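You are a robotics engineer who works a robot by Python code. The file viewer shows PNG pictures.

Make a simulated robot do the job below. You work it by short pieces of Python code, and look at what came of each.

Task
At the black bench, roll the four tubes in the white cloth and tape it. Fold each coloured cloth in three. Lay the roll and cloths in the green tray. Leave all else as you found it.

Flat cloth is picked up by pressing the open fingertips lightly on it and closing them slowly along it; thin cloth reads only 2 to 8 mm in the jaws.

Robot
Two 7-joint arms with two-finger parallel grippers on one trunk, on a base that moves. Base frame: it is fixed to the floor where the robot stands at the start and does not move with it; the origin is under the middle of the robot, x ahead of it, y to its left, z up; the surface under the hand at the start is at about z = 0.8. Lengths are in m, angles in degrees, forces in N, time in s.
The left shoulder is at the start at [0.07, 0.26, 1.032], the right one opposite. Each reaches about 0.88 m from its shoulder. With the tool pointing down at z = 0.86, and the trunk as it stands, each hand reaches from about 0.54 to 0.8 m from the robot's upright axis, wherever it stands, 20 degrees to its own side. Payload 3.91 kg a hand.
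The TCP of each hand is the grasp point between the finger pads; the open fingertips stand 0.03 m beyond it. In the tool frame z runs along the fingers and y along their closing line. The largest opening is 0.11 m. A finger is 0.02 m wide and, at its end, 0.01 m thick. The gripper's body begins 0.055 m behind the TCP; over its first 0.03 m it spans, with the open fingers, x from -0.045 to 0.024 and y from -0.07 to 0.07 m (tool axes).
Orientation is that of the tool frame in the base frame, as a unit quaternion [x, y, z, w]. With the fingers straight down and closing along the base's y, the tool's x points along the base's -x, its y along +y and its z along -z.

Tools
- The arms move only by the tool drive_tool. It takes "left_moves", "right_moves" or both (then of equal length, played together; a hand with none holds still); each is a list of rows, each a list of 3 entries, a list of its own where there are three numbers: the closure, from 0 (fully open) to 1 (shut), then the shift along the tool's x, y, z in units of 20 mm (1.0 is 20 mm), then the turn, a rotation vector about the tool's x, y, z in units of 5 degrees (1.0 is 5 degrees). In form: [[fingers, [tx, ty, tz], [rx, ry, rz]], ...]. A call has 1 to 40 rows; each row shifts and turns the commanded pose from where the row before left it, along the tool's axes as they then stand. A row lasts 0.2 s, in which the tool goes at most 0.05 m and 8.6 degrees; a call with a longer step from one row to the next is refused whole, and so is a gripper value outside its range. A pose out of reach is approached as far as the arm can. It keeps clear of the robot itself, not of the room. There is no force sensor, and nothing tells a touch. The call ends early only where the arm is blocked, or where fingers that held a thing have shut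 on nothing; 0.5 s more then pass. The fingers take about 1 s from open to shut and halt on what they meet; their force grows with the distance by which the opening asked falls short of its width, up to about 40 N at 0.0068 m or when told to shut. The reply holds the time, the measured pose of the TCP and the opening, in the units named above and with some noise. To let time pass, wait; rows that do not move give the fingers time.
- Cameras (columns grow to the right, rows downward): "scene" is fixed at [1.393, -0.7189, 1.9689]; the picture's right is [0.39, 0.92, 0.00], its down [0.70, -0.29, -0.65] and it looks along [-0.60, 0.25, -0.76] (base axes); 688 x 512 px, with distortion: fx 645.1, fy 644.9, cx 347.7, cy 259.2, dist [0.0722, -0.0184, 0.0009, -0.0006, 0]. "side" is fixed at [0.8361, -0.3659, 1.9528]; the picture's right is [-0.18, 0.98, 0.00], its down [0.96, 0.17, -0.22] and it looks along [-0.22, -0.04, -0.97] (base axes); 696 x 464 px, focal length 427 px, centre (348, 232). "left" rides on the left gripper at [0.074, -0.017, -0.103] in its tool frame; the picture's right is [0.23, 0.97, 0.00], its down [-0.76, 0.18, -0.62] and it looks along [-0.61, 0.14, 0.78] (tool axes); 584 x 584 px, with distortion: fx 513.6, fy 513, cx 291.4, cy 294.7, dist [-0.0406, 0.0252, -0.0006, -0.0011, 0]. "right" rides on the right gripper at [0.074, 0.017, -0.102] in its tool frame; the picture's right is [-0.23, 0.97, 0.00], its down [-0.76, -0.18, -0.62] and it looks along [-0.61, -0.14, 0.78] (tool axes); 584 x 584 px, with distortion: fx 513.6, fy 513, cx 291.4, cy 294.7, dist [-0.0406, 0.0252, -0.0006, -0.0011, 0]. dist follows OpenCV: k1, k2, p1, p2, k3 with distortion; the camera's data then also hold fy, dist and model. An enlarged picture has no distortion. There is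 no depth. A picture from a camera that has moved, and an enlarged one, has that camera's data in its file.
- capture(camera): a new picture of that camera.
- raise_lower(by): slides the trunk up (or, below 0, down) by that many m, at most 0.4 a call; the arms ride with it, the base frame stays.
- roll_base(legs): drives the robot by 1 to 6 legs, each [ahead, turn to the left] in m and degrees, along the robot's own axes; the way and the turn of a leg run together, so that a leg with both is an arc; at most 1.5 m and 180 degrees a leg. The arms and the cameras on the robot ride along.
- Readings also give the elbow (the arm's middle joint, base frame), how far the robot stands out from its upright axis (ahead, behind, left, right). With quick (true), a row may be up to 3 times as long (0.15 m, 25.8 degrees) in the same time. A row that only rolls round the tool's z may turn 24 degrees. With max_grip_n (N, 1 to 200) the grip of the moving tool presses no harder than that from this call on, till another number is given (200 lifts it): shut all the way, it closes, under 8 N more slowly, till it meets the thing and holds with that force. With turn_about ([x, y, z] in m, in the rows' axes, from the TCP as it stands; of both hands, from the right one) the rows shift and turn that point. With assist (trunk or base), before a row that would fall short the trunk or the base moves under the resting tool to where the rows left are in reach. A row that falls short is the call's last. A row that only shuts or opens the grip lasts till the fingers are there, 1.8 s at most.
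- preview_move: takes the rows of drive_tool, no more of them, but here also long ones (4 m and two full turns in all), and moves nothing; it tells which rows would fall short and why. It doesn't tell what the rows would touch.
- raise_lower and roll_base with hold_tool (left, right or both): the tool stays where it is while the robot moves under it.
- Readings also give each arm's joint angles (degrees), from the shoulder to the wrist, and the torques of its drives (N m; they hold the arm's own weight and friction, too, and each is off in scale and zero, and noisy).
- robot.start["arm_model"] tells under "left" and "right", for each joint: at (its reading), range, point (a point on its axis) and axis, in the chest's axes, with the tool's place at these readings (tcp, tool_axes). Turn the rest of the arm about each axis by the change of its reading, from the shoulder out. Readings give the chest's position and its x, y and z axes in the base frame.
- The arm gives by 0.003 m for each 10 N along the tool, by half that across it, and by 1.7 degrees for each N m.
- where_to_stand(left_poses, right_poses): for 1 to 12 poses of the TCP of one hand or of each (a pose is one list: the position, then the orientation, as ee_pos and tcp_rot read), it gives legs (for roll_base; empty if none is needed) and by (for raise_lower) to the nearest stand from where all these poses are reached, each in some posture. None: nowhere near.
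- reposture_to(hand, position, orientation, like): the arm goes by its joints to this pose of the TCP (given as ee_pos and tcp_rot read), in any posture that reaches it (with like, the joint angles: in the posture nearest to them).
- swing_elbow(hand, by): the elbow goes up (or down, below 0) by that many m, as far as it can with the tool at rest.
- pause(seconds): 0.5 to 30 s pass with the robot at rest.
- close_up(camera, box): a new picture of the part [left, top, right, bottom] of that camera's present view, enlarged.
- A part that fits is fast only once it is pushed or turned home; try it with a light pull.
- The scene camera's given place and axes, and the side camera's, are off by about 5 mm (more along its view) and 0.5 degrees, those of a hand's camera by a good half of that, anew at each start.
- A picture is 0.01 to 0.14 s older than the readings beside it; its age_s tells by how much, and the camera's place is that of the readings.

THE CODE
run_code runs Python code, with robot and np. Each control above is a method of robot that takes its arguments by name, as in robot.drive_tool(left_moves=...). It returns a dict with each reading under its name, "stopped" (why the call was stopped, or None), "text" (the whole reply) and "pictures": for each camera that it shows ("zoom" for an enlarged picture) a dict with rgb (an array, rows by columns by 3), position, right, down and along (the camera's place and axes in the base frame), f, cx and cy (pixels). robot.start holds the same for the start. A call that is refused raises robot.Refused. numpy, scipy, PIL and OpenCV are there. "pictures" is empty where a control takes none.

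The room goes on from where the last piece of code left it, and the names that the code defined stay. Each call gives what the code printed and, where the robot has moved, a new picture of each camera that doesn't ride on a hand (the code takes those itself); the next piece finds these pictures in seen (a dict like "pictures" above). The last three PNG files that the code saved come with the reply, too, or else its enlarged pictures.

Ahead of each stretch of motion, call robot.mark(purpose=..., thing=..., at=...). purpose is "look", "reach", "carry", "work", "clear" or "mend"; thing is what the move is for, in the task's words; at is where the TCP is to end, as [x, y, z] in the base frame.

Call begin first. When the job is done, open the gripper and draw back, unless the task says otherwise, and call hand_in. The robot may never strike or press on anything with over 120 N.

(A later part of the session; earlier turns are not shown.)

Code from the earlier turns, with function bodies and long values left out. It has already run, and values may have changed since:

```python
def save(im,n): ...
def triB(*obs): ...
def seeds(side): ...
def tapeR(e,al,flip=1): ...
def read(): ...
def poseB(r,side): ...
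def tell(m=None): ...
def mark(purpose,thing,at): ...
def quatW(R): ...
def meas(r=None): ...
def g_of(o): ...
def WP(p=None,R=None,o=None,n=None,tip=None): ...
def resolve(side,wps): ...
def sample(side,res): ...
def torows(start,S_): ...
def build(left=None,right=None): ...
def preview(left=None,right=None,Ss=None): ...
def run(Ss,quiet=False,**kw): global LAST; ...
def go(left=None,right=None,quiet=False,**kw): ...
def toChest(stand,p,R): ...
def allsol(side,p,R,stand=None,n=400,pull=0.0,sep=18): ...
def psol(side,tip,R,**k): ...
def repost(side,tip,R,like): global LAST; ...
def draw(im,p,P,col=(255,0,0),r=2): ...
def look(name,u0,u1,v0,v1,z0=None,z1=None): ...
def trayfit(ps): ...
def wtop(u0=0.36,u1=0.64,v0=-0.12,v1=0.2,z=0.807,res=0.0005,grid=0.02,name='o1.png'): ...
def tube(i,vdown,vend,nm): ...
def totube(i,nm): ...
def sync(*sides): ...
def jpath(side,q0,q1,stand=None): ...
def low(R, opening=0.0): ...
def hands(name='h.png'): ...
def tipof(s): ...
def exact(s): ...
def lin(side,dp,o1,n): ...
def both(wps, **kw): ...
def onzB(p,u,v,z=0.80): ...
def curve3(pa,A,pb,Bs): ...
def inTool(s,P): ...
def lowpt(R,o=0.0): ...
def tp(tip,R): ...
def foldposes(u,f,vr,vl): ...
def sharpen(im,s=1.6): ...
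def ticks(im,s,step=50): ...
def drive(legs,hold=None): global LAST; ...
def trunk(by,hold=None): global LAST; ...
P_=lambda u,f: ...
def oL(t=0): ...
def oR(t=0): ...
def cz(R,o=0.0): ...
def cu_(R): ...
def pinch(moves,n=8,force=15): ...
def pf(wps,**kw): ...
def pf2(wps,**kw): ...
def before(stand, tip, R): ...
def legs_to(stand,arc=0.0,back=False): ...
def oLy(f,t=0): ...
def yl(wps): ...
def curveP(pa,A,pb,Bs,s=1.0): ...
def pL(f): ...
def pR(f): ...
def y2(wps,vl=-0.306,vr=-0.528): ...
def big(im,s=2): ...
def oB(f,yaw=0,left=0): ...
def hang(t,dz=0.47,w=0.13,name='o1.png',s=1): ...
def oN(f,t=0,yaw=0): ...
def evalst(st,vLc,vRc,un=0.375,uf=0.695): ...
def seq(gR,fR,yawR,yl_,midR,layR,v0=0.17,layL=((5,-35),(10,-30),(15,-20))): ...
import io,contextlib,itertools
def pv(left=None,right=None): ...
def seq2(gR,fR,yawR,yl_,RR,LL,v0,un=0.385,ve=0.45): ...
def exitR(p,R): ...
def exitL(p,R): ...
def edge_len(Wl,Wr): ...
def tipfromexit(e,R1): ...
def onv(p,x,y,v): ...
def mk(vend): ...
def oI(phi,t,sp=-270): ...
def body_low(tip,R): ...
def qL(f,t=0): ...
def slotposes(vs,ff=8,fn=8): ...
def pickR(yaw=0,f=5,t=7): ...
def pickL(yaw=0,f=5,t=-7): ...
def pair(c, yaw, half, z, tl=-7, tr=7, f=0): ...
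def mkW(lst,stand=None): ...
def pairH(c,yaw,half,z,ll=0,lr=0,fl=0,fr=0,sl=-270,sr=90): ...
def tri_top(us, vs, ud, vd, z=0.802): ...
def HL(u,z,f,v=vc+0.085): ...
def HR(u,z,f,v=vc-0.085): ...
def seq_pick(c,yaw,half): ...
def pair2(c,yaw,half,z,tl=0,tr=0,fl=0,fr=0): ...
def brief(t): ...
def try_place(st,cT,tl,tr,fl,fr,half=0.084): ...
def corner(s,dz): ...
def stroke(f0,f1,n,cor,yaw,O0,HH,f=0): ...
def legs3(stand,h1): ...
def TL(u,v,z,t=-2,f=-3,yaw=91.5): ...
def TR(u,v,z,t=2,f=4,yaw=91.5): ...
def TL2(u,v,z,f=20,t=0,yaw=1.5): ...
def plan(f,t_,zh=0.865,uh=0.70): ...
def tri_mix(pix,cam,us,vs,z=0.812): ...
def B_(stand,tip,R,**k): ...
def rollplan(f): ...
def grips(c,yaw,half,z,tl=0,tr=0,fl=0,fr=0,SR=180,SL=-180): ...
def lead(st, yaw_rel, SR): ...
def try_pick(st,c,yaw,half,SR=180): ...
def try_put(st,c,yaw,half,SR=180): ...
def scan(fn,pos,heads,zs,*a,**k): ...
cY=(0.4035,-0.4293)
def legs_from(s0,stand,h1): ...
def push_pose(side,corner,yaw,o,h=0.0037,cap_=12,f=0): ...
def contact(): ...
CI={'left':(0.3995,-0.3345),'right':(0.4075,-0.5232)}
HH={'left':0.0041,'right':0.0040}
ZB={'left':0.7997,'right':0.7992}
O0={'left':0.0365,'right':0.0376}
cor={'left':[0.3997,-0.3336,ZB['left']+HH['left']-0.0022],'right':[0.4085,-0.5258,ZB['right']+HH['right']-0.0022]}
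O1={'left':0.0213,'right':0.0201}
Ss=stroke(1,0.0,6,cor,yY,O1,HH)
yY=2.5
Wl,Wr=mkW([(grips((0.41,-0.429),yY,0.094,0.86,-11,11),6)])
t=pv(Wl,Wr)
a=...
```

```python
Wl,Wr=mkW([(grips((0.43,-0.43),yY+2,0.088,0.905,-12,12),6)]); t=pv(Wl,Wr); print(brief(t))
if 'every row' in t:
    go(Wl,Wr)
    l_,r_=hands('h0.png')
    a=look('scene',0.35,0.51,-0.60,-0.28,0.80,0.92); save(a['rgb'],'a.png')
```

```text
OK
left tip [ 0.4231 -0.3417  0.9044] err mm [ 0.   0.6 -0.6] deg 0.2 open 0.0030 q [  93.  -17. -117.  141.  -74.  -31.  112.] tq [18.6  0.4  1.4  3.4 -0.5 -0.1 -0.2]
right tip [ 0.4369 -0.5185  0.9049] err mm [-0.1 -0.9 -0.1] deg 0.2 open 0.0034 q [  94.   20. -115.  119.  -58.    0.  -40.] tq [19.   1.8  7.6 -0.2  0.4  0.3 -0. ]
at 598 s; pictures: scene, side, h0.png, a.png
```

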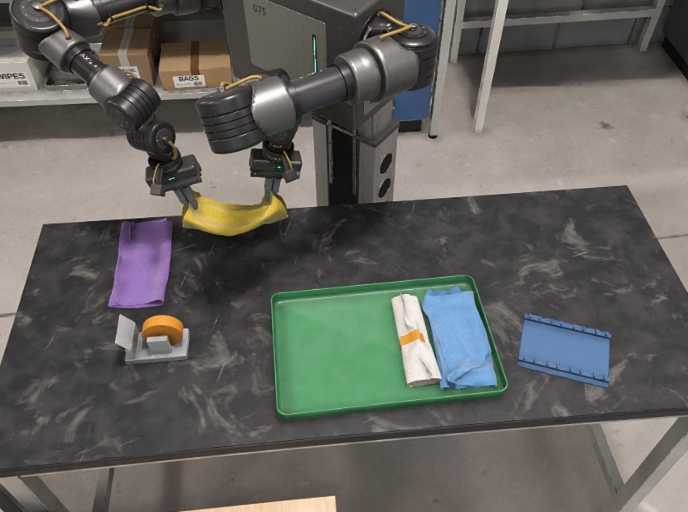

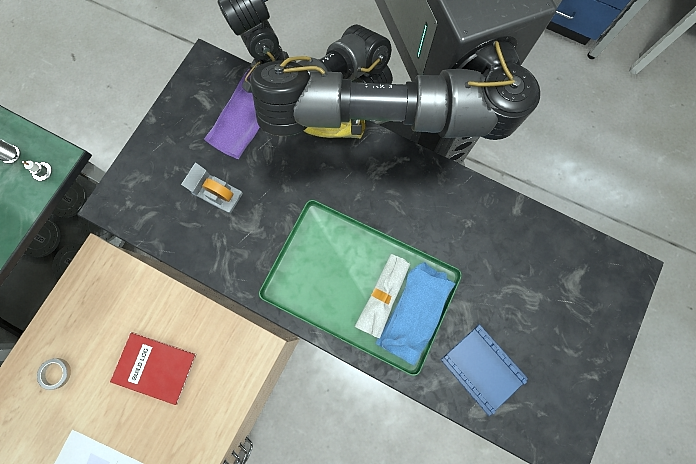

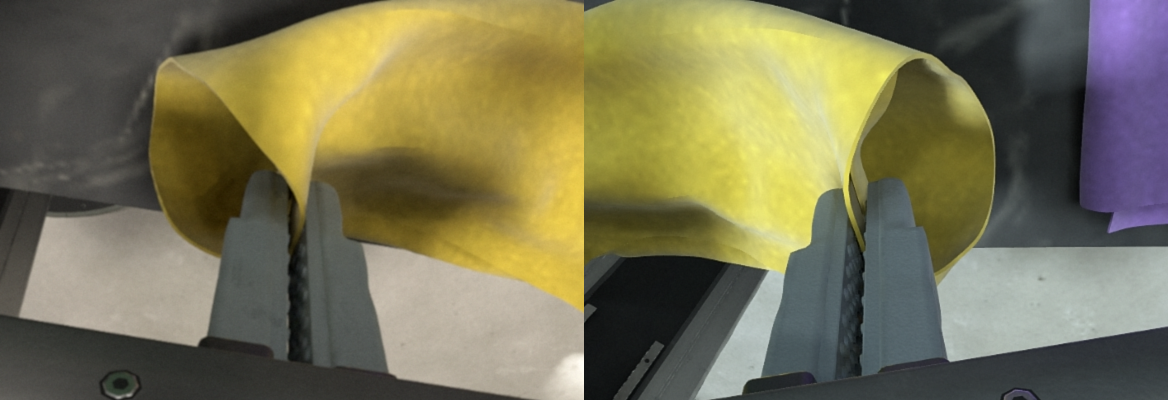

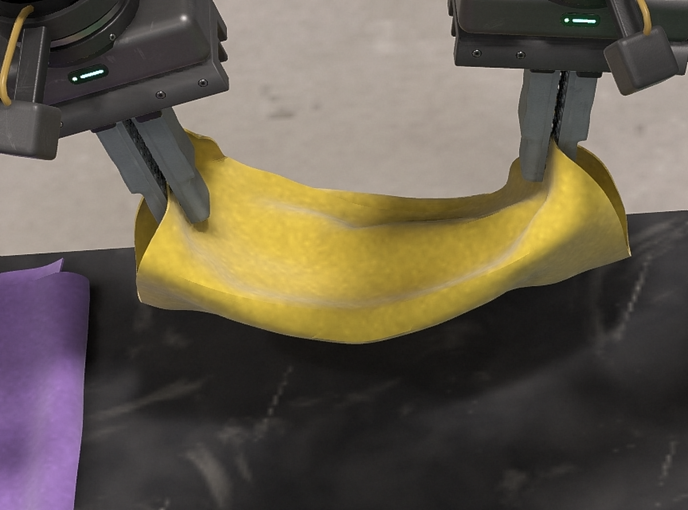

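```python
s0=meas()['stand']; stP=(s0[0],s0[1],20,s0[3]); sY=(0.793,-0.147)
K1=(-12,6,-4,4); K2=(-2,0,-3,3)
def putY(stand):
    L=[(grips((0.63,-0.11),79,0.088,0.925,-12,9,-2,2),8),(grips(sY,91.5,0.090,0.895,*K1),9)]
    X=[(grips(sY,91.5,0.098,0.812,*K1),4),(grips(sY,91.5,0.122,0.806,*K2),3),(grips(sY,91.5,0.122,0.87,*K2),3)]
    return mkW(L,stand),mkW(X,stand)
for h in (16,18,20,22,24):
    (Wl,Wr),(Xl,Xr)=putY((s0[0],s0[1],h,s0[3])); print(h,brief(pv(Wl+Xl,Wr+Xr)))
```

```text
16 OK
18 OK
20 OK
22 OK
24 OK
at 598 s; pictures: scene, side
```

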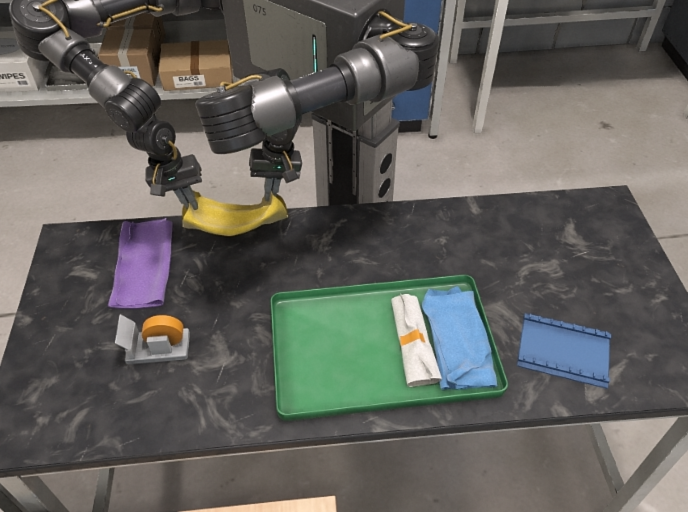

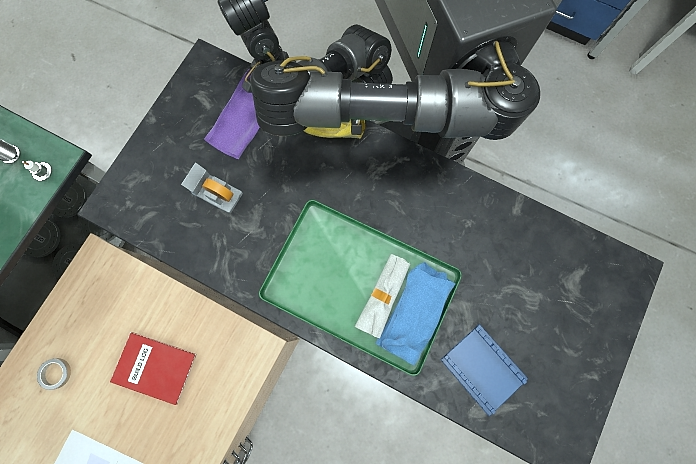

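```python
mark('carry','yellow cloth',[sY[0],sY[1],0.84])
drive([[0,19-meas()['stand'][2]]]); tell()
(Wl,Wr),(Xl,Xr)=putY(None); t=pv(Wl+Xl,Wr+Xr); print(brief(t))
if 'every row' in t:
    go(Wl,Wr)
    l_,r_=hands('h0.png')
    a=look('scene',0.62,0.96,-0.26,-0.04,0.80,0.90); b=look('side',0.62,0.96,-0.26,-0.04,0.80,0.90); save(np.hstack([a['rgb'][:464],b['rgb']]),'a.png')
```

```text
left tcp [ 0.4486 -0.0797  0.9335] tip [ 0.4542 -0.0825  0.9042] z [ 0.19 -0.09 -0.98] y [ 0.89 -0.41  0.21] open 0.0030 q [  93.  -17. -117.  141.  -74.  -31.  112.]
right tcp [ 0.6205 -0.1595  0.9341] tip [ 0.6148 -0.1568  0.9048] z [-0.19  0.09 -0.98] y [ 0.89 -0.4  -0.21] open 0.0034 q [  94.   20. -115.  119.  -58.    0.  -40.]
stand [ 0.219 -0.186 19.339  1.274] t 601.6
OK
left tip [ 0.7032 -0.149   0.8948] err mm [ 0.3  0.3 -0.2] deg 0.2 open 0.0030 q [  92.  -16. -113.   83.  -62.   -7.   82.] tq [23.7 -0.8  3.4  0.4 -0.2 -0.1 -0.3]
right tip [ 0.8831 -0.1449  0.8957] err mm [-0.  -0.2  0.7] deg 0.3 open 0.0034 q [  94.    9. -130.   56.  -56.   31. -108.] tq [25.5  2.6  5.4 -3.8  0.2  0.1 -0. ]
at 606 s; pictures: scene, side, h0.png, a.png
```

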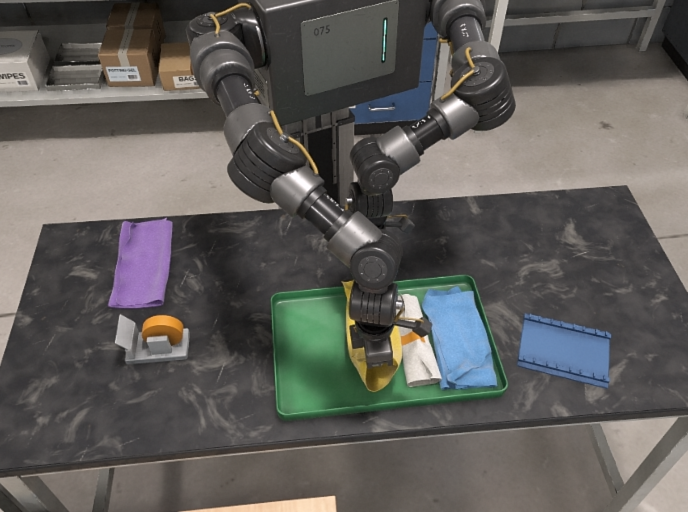

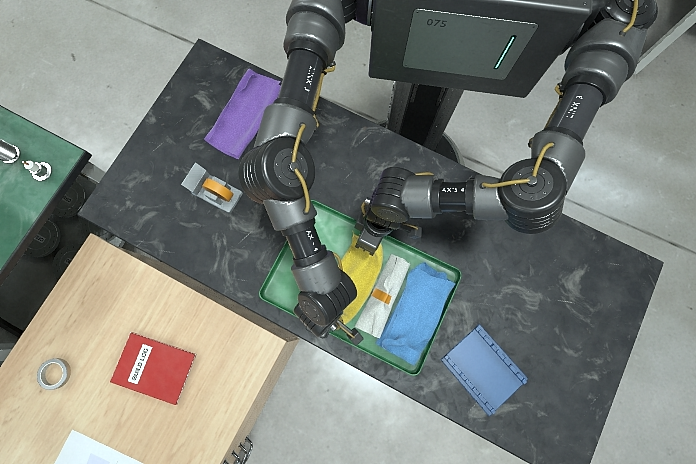

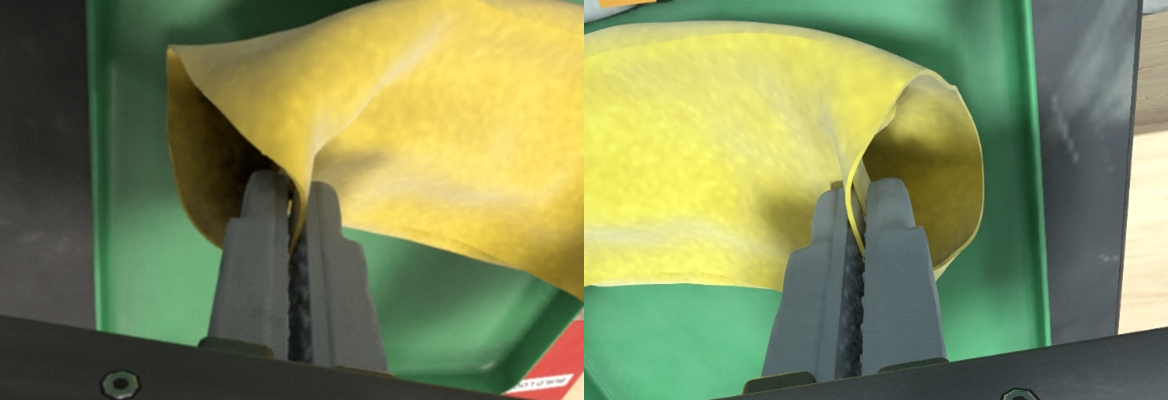

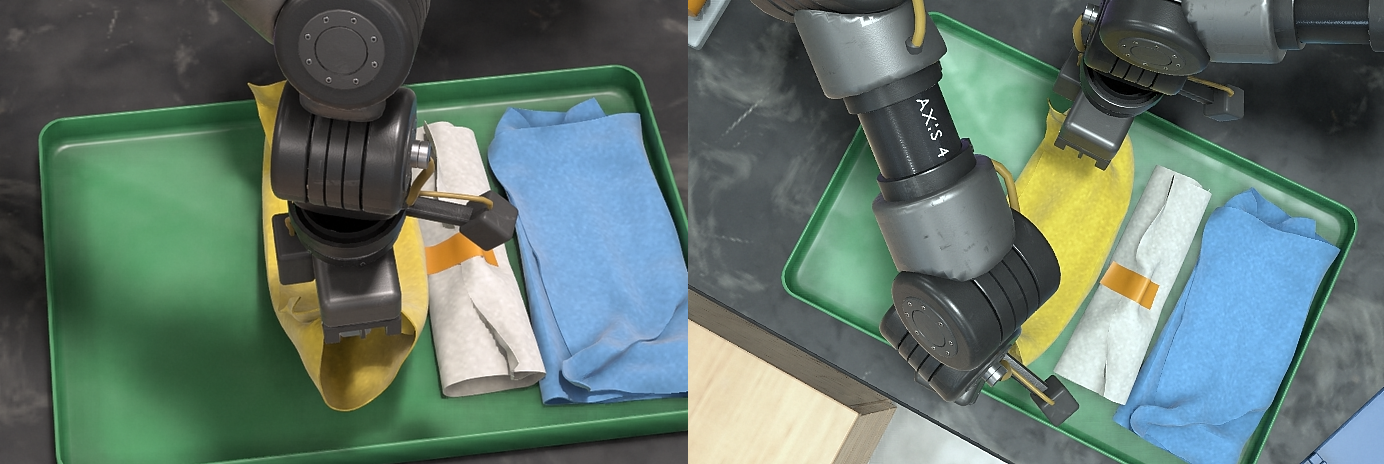

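```python
Wl,Wr=mkW([(grips(sY,91.5,0.0965,0.842,*K1),8)])
go(Wl,Wr)
l_,r_=hands('h0.png')
a=look('scene',0.62,0.96,-0.26,-0.04,0.80,0.86); b=look('side',0.62,0.96,-0.26,-0.04,0.80,0.86); save(np.hstack([a['rgb'][:464],b['rgb']]),'a.png')
```

```text
left tip [ 0.6965 -0.1493  0.8421] err mm [-0.   0.1  0.1] deg 0.2 open 0.0030 q [  84.  -16. -114.   79.  -61.  -12.   77.] tq [23.9 -2.6  3.2  1.6 -0.2  0.  -0.2]
right tip [ 0.8898 -0.1451  0.8422] err mm [ 0.2 -0.6  0.2] deg 0.4 open 0.0034 q [  86.    6. -129.   44.  -57.   31. -114.] tq [25.3  0.4  3.9 -3.3  0.2  0.2 -0.1]
at 608 s; pictures: scene, side, h0.png, a.png
```

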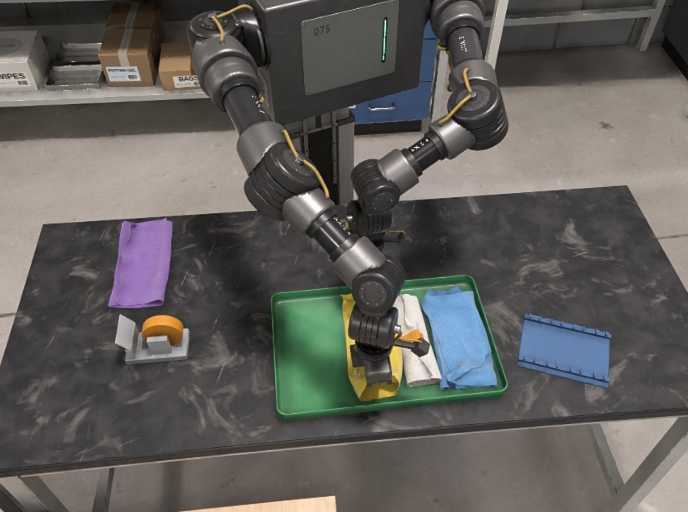

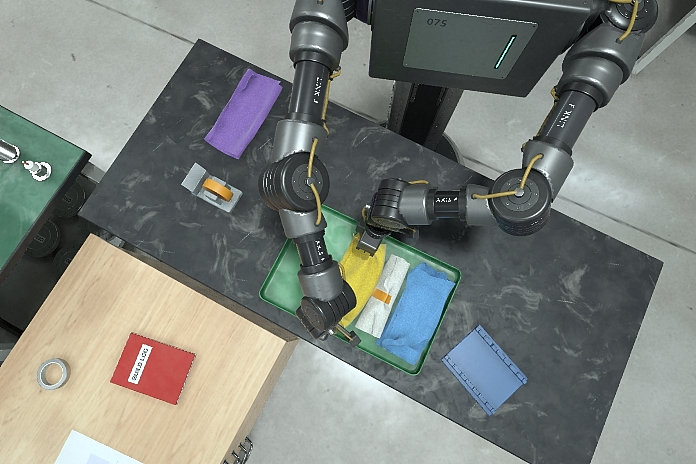

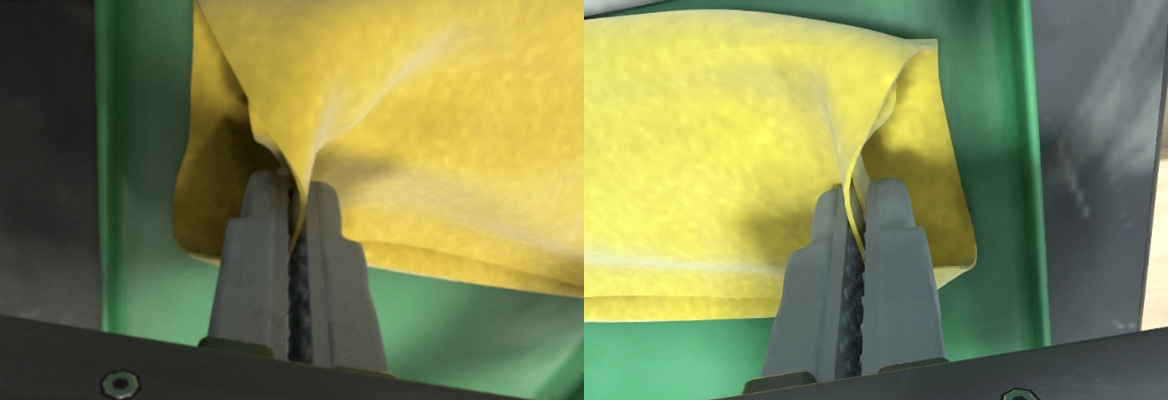

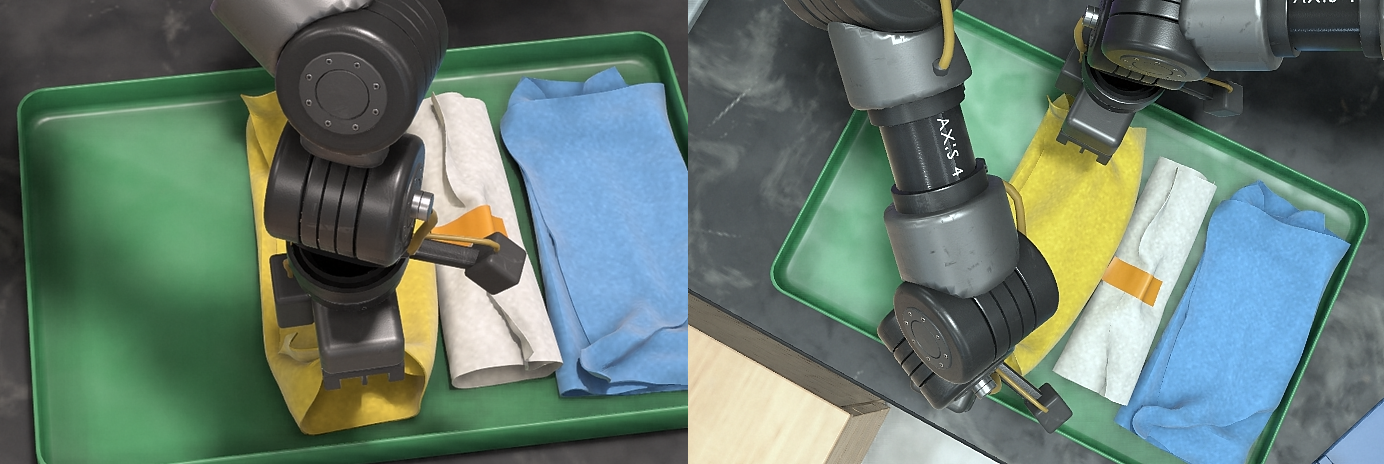

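```python
Wl,Wr=mkW([(grips(sY,91.5,0.0985,0.814,*K1),6)]); go(Wl,Wr)
hands('h1.png')
mark('clear','yellow cloth',[sY[0],sY[1],0.845])
Wl,Wr=mkW([(grips(sY,91.5,0.112,0.8145,-9,5,-4,4),5)]); Wl[0]['o']=0.028; Wr[0]['o']=0.028
t=pv(Wl,Wr); print(brief(t))
if 'every row' in t: go(Wl,Wr)
l_,r_=hands('h0.png')
a=look('scene',0.62,0.96,-0.26,-0.04,0.80,0.86); b=look('side',0.62,0.96,-0.26,-0.04,0.80,0.86); save(np.hstack([a['rgb'][:464],b['rgb']]),'a.png')
```

```text
left tip [ 0.6947 -0.1494  0.8138] err mm [ 0.2  0.  -0.2] deg 0.2 open 0.0030 q [  81.  -16. -116.   76.  -58.  -14.   75.] tq [22.4 -2.7  2.5  2.1 -0.1  0.1 -0.2]
right tip [ 0.8917 -0.1448  0.814 ] err mm [ 0.2 -0.4  0. ] deg 0.3 open 0.0034 q [  83.    3. -132.   37.  -54.   34. -115.] tq [26.5  1.9  3.5 -4.   0.3  0.  -0.1]
OK
left tip [ 0.6811 -0.1493  0.8145] err mm [-0.1  0.7 -0.1] deg 0.2 open 0.0281 q [  81.  -16. -115.   77.  -60.  -12.   76.] tq [23.6 -3.2  3.   1.3 -0.2  0.  -0.4]
right tip [ 0.9047 -0.1451  0.8147] err mm [-0.3 -1.1  0.2] deg 0.4 open 0.0281 q [  82.    1. -136.   32.  -53.   38. -116.] tq [25.2  1.4  3.4 -3.7  0.1  0.1 -0.2]
at 612 s; pictures: scene, side, h1.png, h0.png, a.png
```

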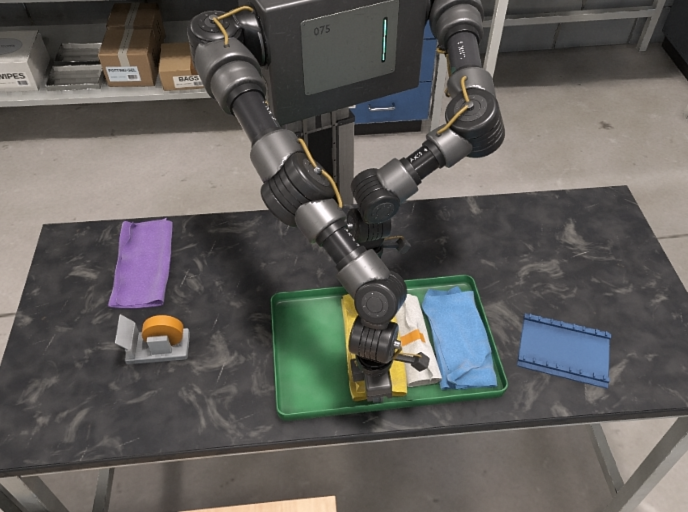

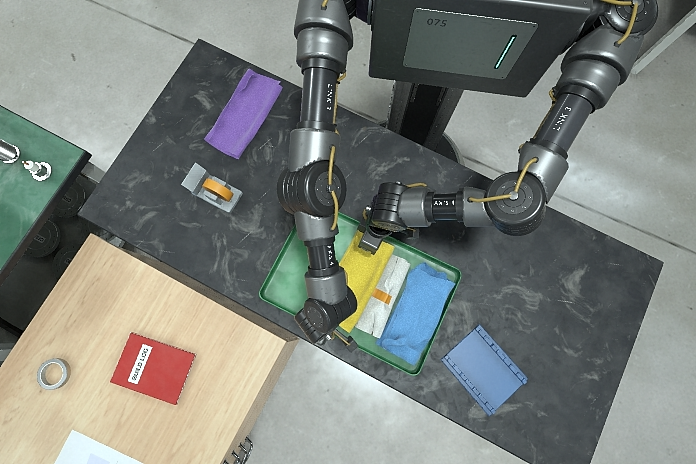

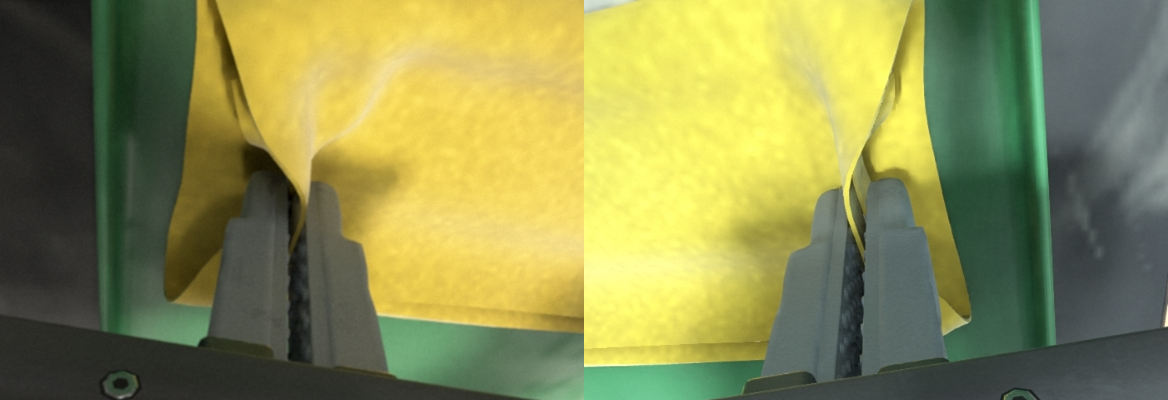

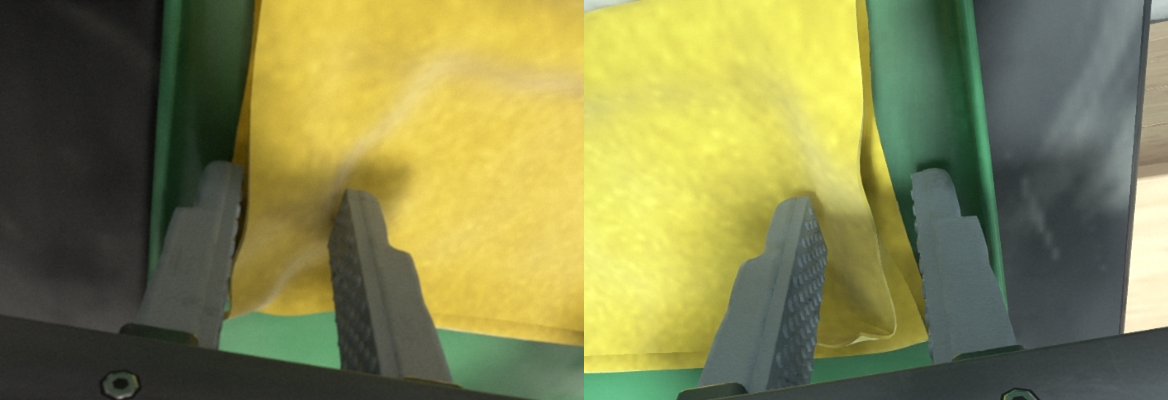

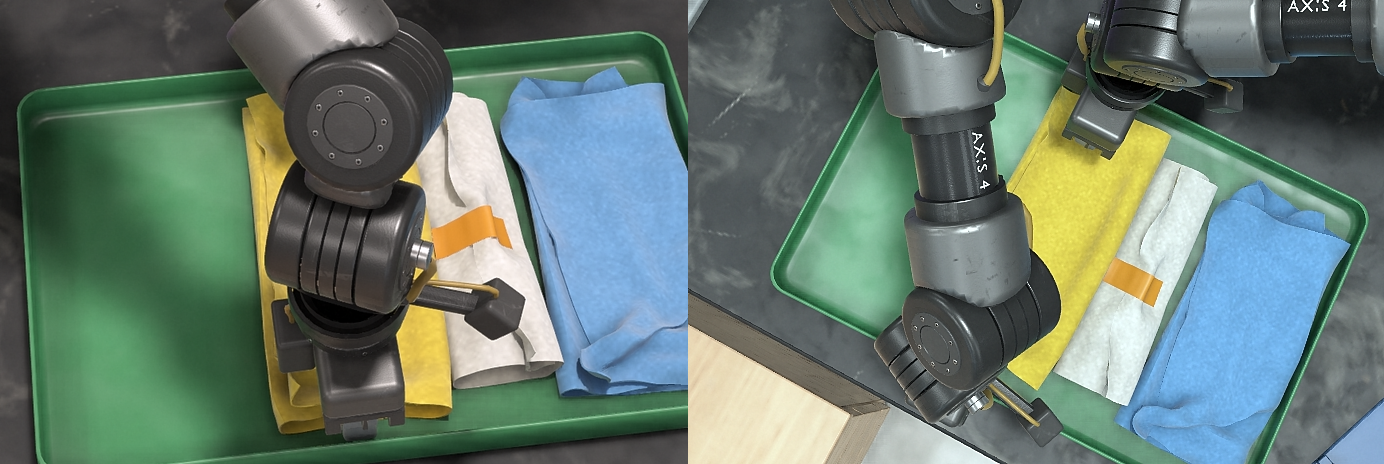

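```python
s0=meas()['stand']; stQ=(s0[0],s0[1],-60,s0[3]); cP=(0.503,-0.649)
W0=mkW([(grips(sY,91.5,0.110,0.865,-8,4,-4,4),4)])
e=np.array([np.cos(np.radians(s0[2])),np.sin(np.radians(s0[2]))])
W1=mkW([(grips(np.array(s0[:2])+0.56*e+[0.03,-0.07],s0[2]+25,0.125,0.93,-5,5),9)])
W2=mkW([(grips(cP,-90,0.116,0.945,-4,4),10)],stQ)
X=mkW([(grips(cP,-90,0.116,0.80,-4,4),5),(grips(cP,-90,0.098,0.801,-12,12),3),(grips(cP,-90,0.09,0.90,-12,12),4)],stQ)
Wl=W0[0]+W1[0]+W2[0]; Wr=W0[1]+W1[1]+W2[1]; Wl[1]['o']=0.04; Wr[1]['o']=0.04
t=pv(Wl+X[0],Wr+X[1]); print(brief(t))
if 'every row' in t:
    mark('clear','yellow cloth',[sY[0],sY[1],0.90]); go(Wl,Wr)
    mark('reach','purple cloth',[cP[0],cP[1],0.89])
    drive([[0,-60-s0[2]]]); tell()
    a,b=wtop(0.62,0.96,-0.37,0.14,z=0.81,res=0.0006,name='o1.png'); print(trayfit([look('side',0.6,1.0,-0.4,0.16)]))
    l_,r_=hands('h0.png')
```

```text
OK
left tip [0.7472 0.1222 0.9455] err mm [-0.1  0.6  0.5] deg 0.3 open 0.0399 q [ 103.    7. -127.   75.  -56.   24.  -50.] tq [28.8  0.1  2.  -1.6 -0.2  0.2 -0.3]
right tip [ 0.7049 -0.1066  0.9454] err mm [ 0.6 -0.   0.4] deg 0.1 open 0.0384 q [  96.   15. -106.  105.  -71.   -0.   30.] tq [20.1  1.8  8.  -1.2  0.3  0.1 -0.1]
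left tcp [ 0.6262 -0.6445  0.9754] tip [ 0.6243 -0.6445  0.9455] z [-0.06 -0.   -1.  ] y [-1.   -0.01  0.06] open 0.0399 q [ 103.    7. -127.   75.  -56.   24.  -50.]
right tcp [ 0.3892 -0.6476  0.9748] tip [ 0.3913 -0.6477  0.9449] z [ 0.07 -0.   -1.  ] y [-1.   -0.01 -0.07] open 0.0384 q [  96.   15. -106.  105.  -72.   -1.   30.]
stand [  0.219  -0.186 -59.455   1.274] t 624.4
((0.7911, -0.1182), (304, 465), 88.47)
at 624 s; pictures: scene, side, o1.png, h0.png
```

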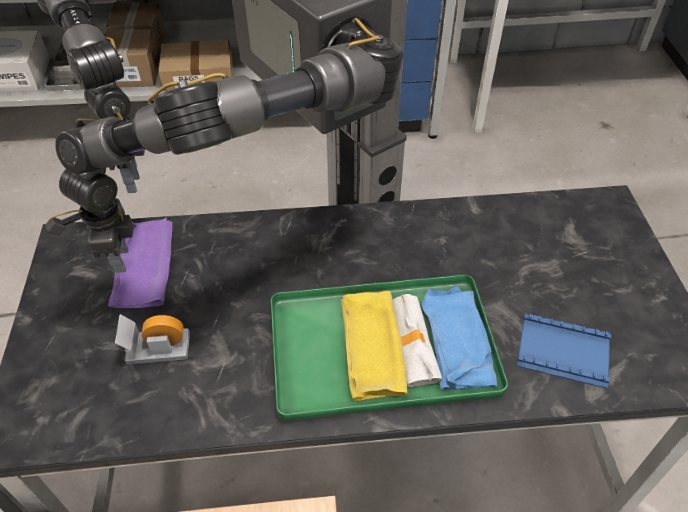

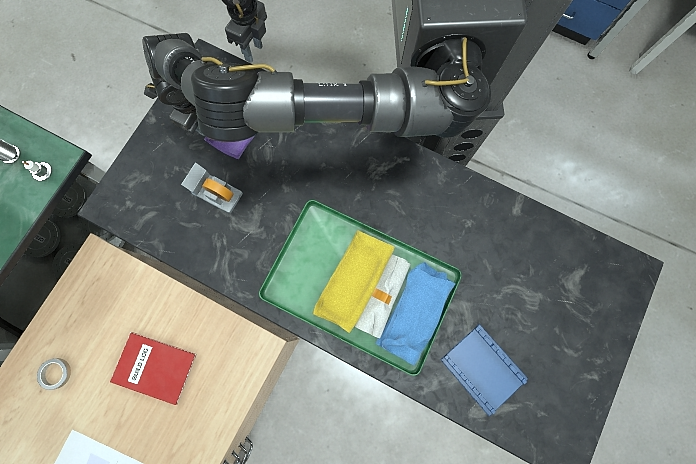

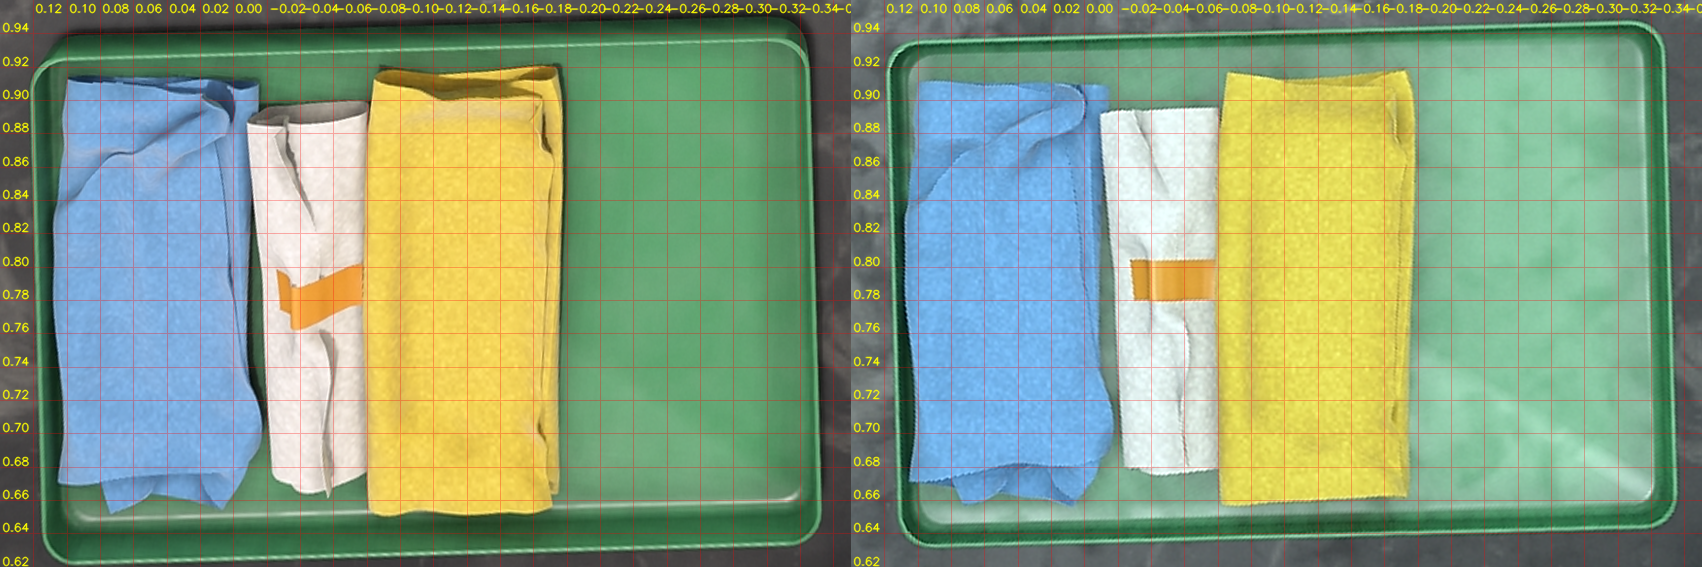

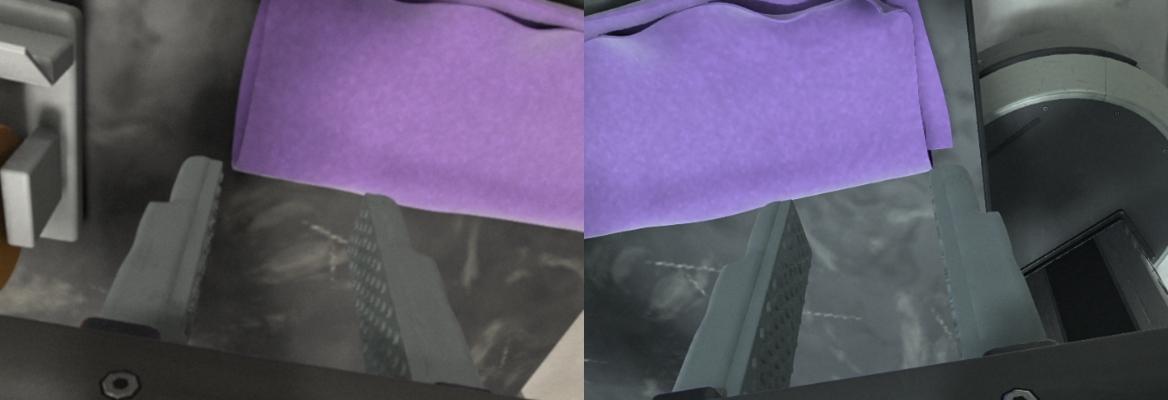

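```python
print('dispenser base edge',onzB(l_,78,100,0.815),onzB(l_,78,238,0.815),'upper',onzB(l_,72,45,0.86),onzB(l_,60,135,0.85))
Wl,Wr=mkW([(grips((0.504,-0.648),-90,0.118,0.855,-4,4),6)]); go(Wl,Wr)
l_,r_=hands('h0.png')
a=look('scene',0.60,0.80,-0.72,-0.52,0.80,0.92); save(a['rgb'],'a.png')
```

```text
dispenser base edge [ 0.7137 -0.6128  0.815 ] [ 0.7145 -0.5296  0.815 ] upper [ 0.7044 -0.6518  0.86  ] [ 0.7128 -0.609   0.85  ]
left tip [ 0.6221 -0.6485  0.8553] err mm [-0.  -0.6  0.3] deg 0.3 open 0.0399 q [  92.    4. -127.   65.  -54.   19.  -55.] tq [29.5 -0.2  1.9 -0.2 -0.2  0.1 -0.3]
right tip [ 0.3856 -0.6479  0.8549] err mm [-0.3  0.1 -0.1] deg 0.2 open 0.0384 q [  86.   14. -110.   99.  -66.   -9.   24.] tq [21.6  1.6  7.4 -0.   0.1 -0.   0. ]
at 626 s; pictures: scene, side, h0.png, a.png
```

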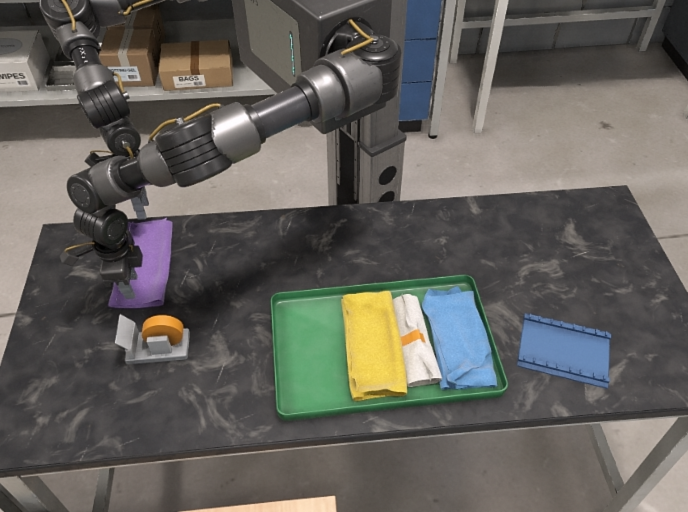

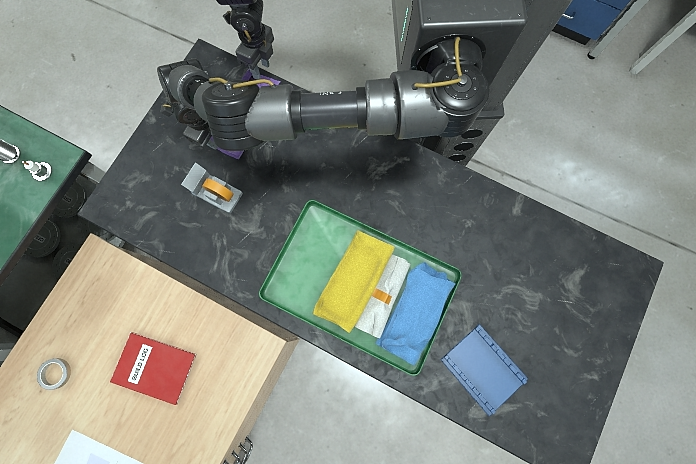

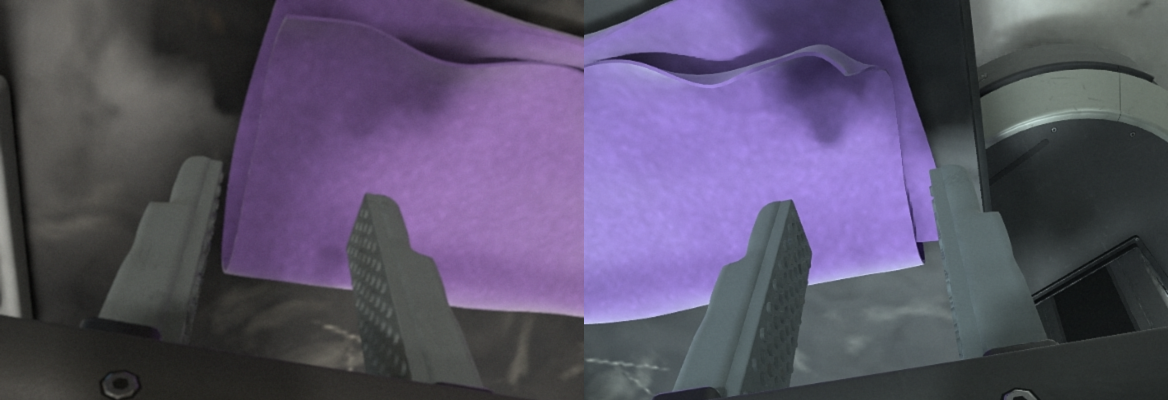

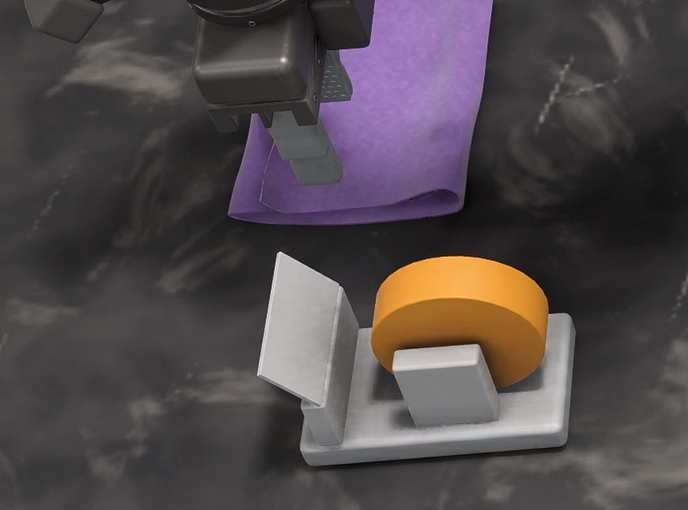

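```python
b=look('side',0.68,0.80,-0.70,-0.52,0.80,0.90); save(b['rgb'],'b.png')
for p_ in [(275,5),(250,80),(232,150),(224,230)]: print('L outer',onzB(l_,*p_,0.802))
for p_ in [(284,18),(262,100),(245,180),(232,260)]: print('L top',onzB(l_,*p_,0.808))
for p_ in [(884-584,5),(905-584,80),(925-584,140),(935-584,168)]: print('R outer',onzB(r_,*p_,0.803))
for p_ in [(890-584,75),(901-584,130),(908-584,190),(922-584,262)]: print('R top',onzB(r_,*p_,0.807))
print('left fold',onzB(l_,300,284,0.808),onzB(r_,250,280,0.808),' right fold',onzB(l_,520,12,0.803),onzB(r_,40,20,0.803))
```

```text
L outer [ 0.6309 -0.692   0.802 ]
L outer [ 0.6345 -0.6672  0.802 ]
L outer [ 0.6365 -0.6404  0.802 ]
L outer [ 0.6342 -0.6046  0.802 ]
L top [ 0.6278 -0.69    0.808 ]
L top [ 0.6296 -0.6632  0.808 ]
L top [ 0.63   -0.6321  0.808 ]
L top [ 0.6289 -0.5941  0.808 ]
R outer [ 0.372  -0.6933  0.803 ]
R outer [ 0.3699 -0.6692  0.803 ]
R outer [ 0.3667 -0.6466  0.803 ]
R outer [ 0.3648 -0.6348  0.803 ]
R top [ 0.3742 -0.673   0.807 ]
R top [ 0.3742 -0.6535  0.807 ]
R top [ 0.3762 -0.6296  0.807 ]
R top [ 0.3766 -0.595   0.807 ]
left fold [ 0.5971 -0.5866  0.808 ] [ 0.4163 -0.5928  0.808 ]  right fold [ 0.5509 -0.7084  0.803 ] [ 0.4579 -0.7076  0.803 ]
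at 626 s; pictures: b.png
```

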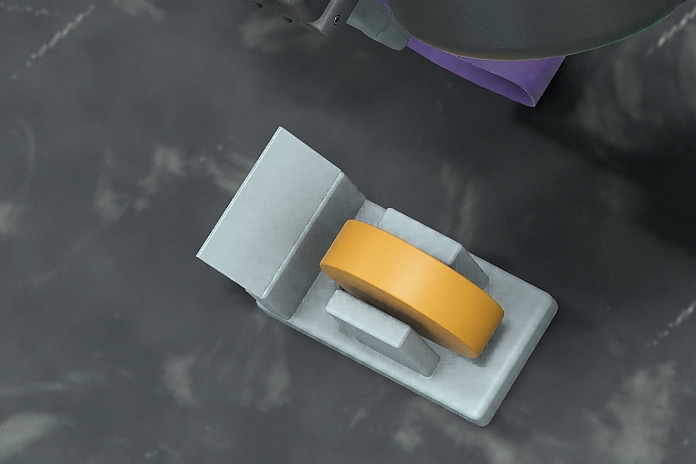

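```python
pc=triB((a,280,253),(b,280,126)); print('plate near corner',pc, triB((a,341,287),(b,340,170)))
yP=-90
O0={'left':0.039,'right':0.042}; CI={'left':(0.6005,-0.648),'right':(0.405,-0.650)}; HH={'left':0.0037,'right':0.0037}; ZB={'left':0.7997,'right':0.7992}
W={}
for s in CI:
    t1,R=push_pose(s,[*CI[s],ZB[s]+HH[s]+0.014],yP,O0[s],HH[s]); t2,_=push_pose(s,[*CI[s],ZB[s]+HH[s]-0.002],yP,O0[s],HH[s])
    W[s]=[WP(tip=t1,R=R,o=O0[s],n=4),WP(tip=t2,n=3)]
    if s=='left':
        for o in (0.039,0.02,0.0):
            tt,RR=push_pose(s,[*CI[s],0.803],yP,o); print('body far end',o,[(tt+RR@np.array([0,-0.07,z])).round(3) for z in(-0.085,-0.115)])
ext={s:[WP(tip=push_pose(s,[*CI[s],0.801],yP,0)[0],R=push_pose(s,[*CI[s],0.801],yP,0)[1],o=0,n=8)] for s in W}
t=pv(W['left']+ext['left'],W['right']+ext['right']); print(brief(t))
if 'every row' in t and pc[0][0]>0.708:
    mark('reach','purple cloth',[cP[0],cP[1],0.832])
    go(W['left'],W['right']); contact()
    hands('h0.png')
```

```text
plate near corner (array([ 0.7159, -0.654 ,  0.8824]), [0.0004, 0.0004]) (array([ 0.7161, -0.6331,  0.8521]), [0.0009, 0.0009])
body far end 0.039 [array([ 0.696, -0.648,  0.881]), array([ 0.698, -0.648,  0.911])]
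body far end 0.02 [array([ 0.69 , -0.648,  0.877]), array([ 0.694, -0.648,  0.907])]
body far end 0.0 [array([ 0.689, -0.648,  0.871]), array([ 0.695, -0.648,  0.9  ])]
OK
left tip [ 0.6199 -0.6484  0.8024] err mm [-0.1 -0.5  2.5] deg 0.3 open 0.0399 q [  85.    2. -129.   58.  -51.   19.  -57.] tq [26.8 -1.4  0.6 -0.6 -0.1  0.1 -0.4]
right tip [ 0.3832 -0.6504  0.8014] err mm [-0.8 -0.3  2. ] deg 0.3 open 0.0410 q [  80.   13. -113.   93.  -62.  -12.   19.] tq [18.6  1.3  6.9  0.8  0.3  0.3 -0.1]
left tilt 4.2 outer low [ 0.6498 -0.6483  0.8002] inner [ 0.6    -0.6485  0.8038] o 0.0399
right tilt 3.88 outer low [ 0.3527 -0.6504  0.7993] inner [ 0.4036 -0.6504  0.8028] o 0.041
at 628 s; pictures: scene, side, h0.png
```

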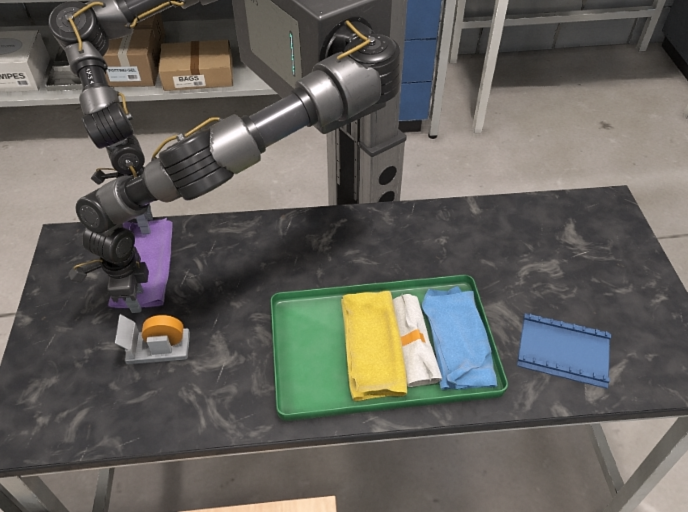

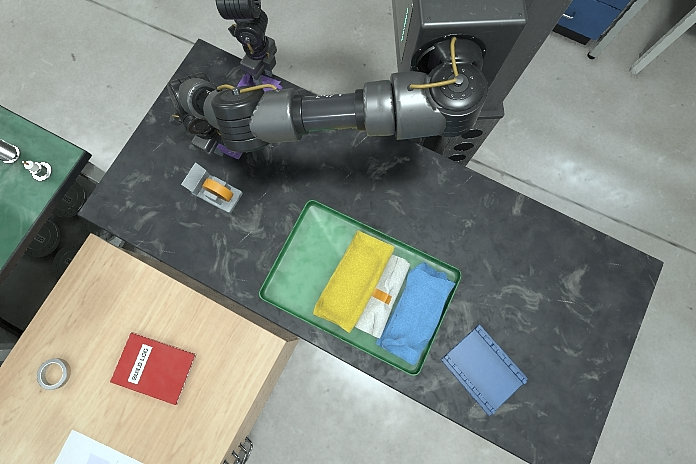

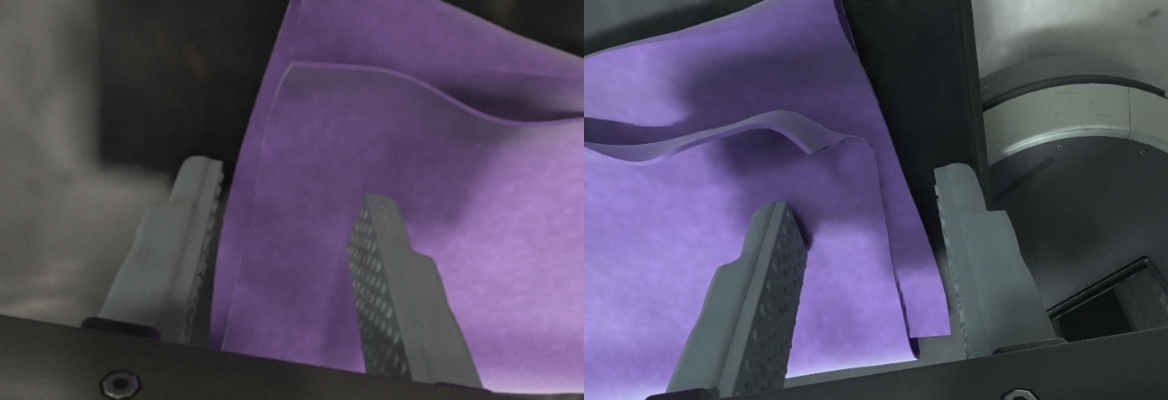

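```python
HH={'left':0.0041,'right':0.0039}
cor={'left':[0.6003,-0.648,ZB['left']+HH['left']-0.0022],'right':[0.4043,-0.650,ZB['right']+HH['right']-0.0022]}
O0={'left':0.0399,'right':0.041}
mark('reach','purple cloth',[cP[0],cP[1],0.832])
Ss=stroke(1,0.0,11,cor,yP,O0,HH)
for s in Ss: Ss[s]=Ss[s]+[Ss[s][-1]]*2
with contextlib.redirect_stdout(io.StringIO()) as f_: ok=run(Ss,max_grip_n=15)
print(ok,f_.getvalue()[-400:]); c_=contact()
hands('h0.png')
```

```text
True left tip [ 0.6011 -0.6485  0.8047] err mm [-1.6 -0.6  3.6] deg 0.2 open 0.0019 q [  84.    4. -127.   56.  -49.   25.  -60.] tq [25.2 -0.7 -0.4 -0.9 -0.4 -0.3 -0.4]
right tip [ 0.4012 -0.65    0.8023] err mm [-0.7  0.   1.9] deg 0.3 open 0.0057 q [  79.   17. -112.   96.  -54.  -17.   16.] tq [19.2  0.5  6.8 -0.5  0.3 -0.  -0.1]

left tilt 12.17 outer low [ 0.6118 -0.6485  0.8024] inner [ 0.6001 -0.6485  0.8049] o 0.0019
right tilt 12.02 outer low [ 0.3886 -0.6501  0.7996] inner [ 0.404  -0.65    0.8029] o 0.0057
at 632 s; pictures: scene, side, h0.png
```

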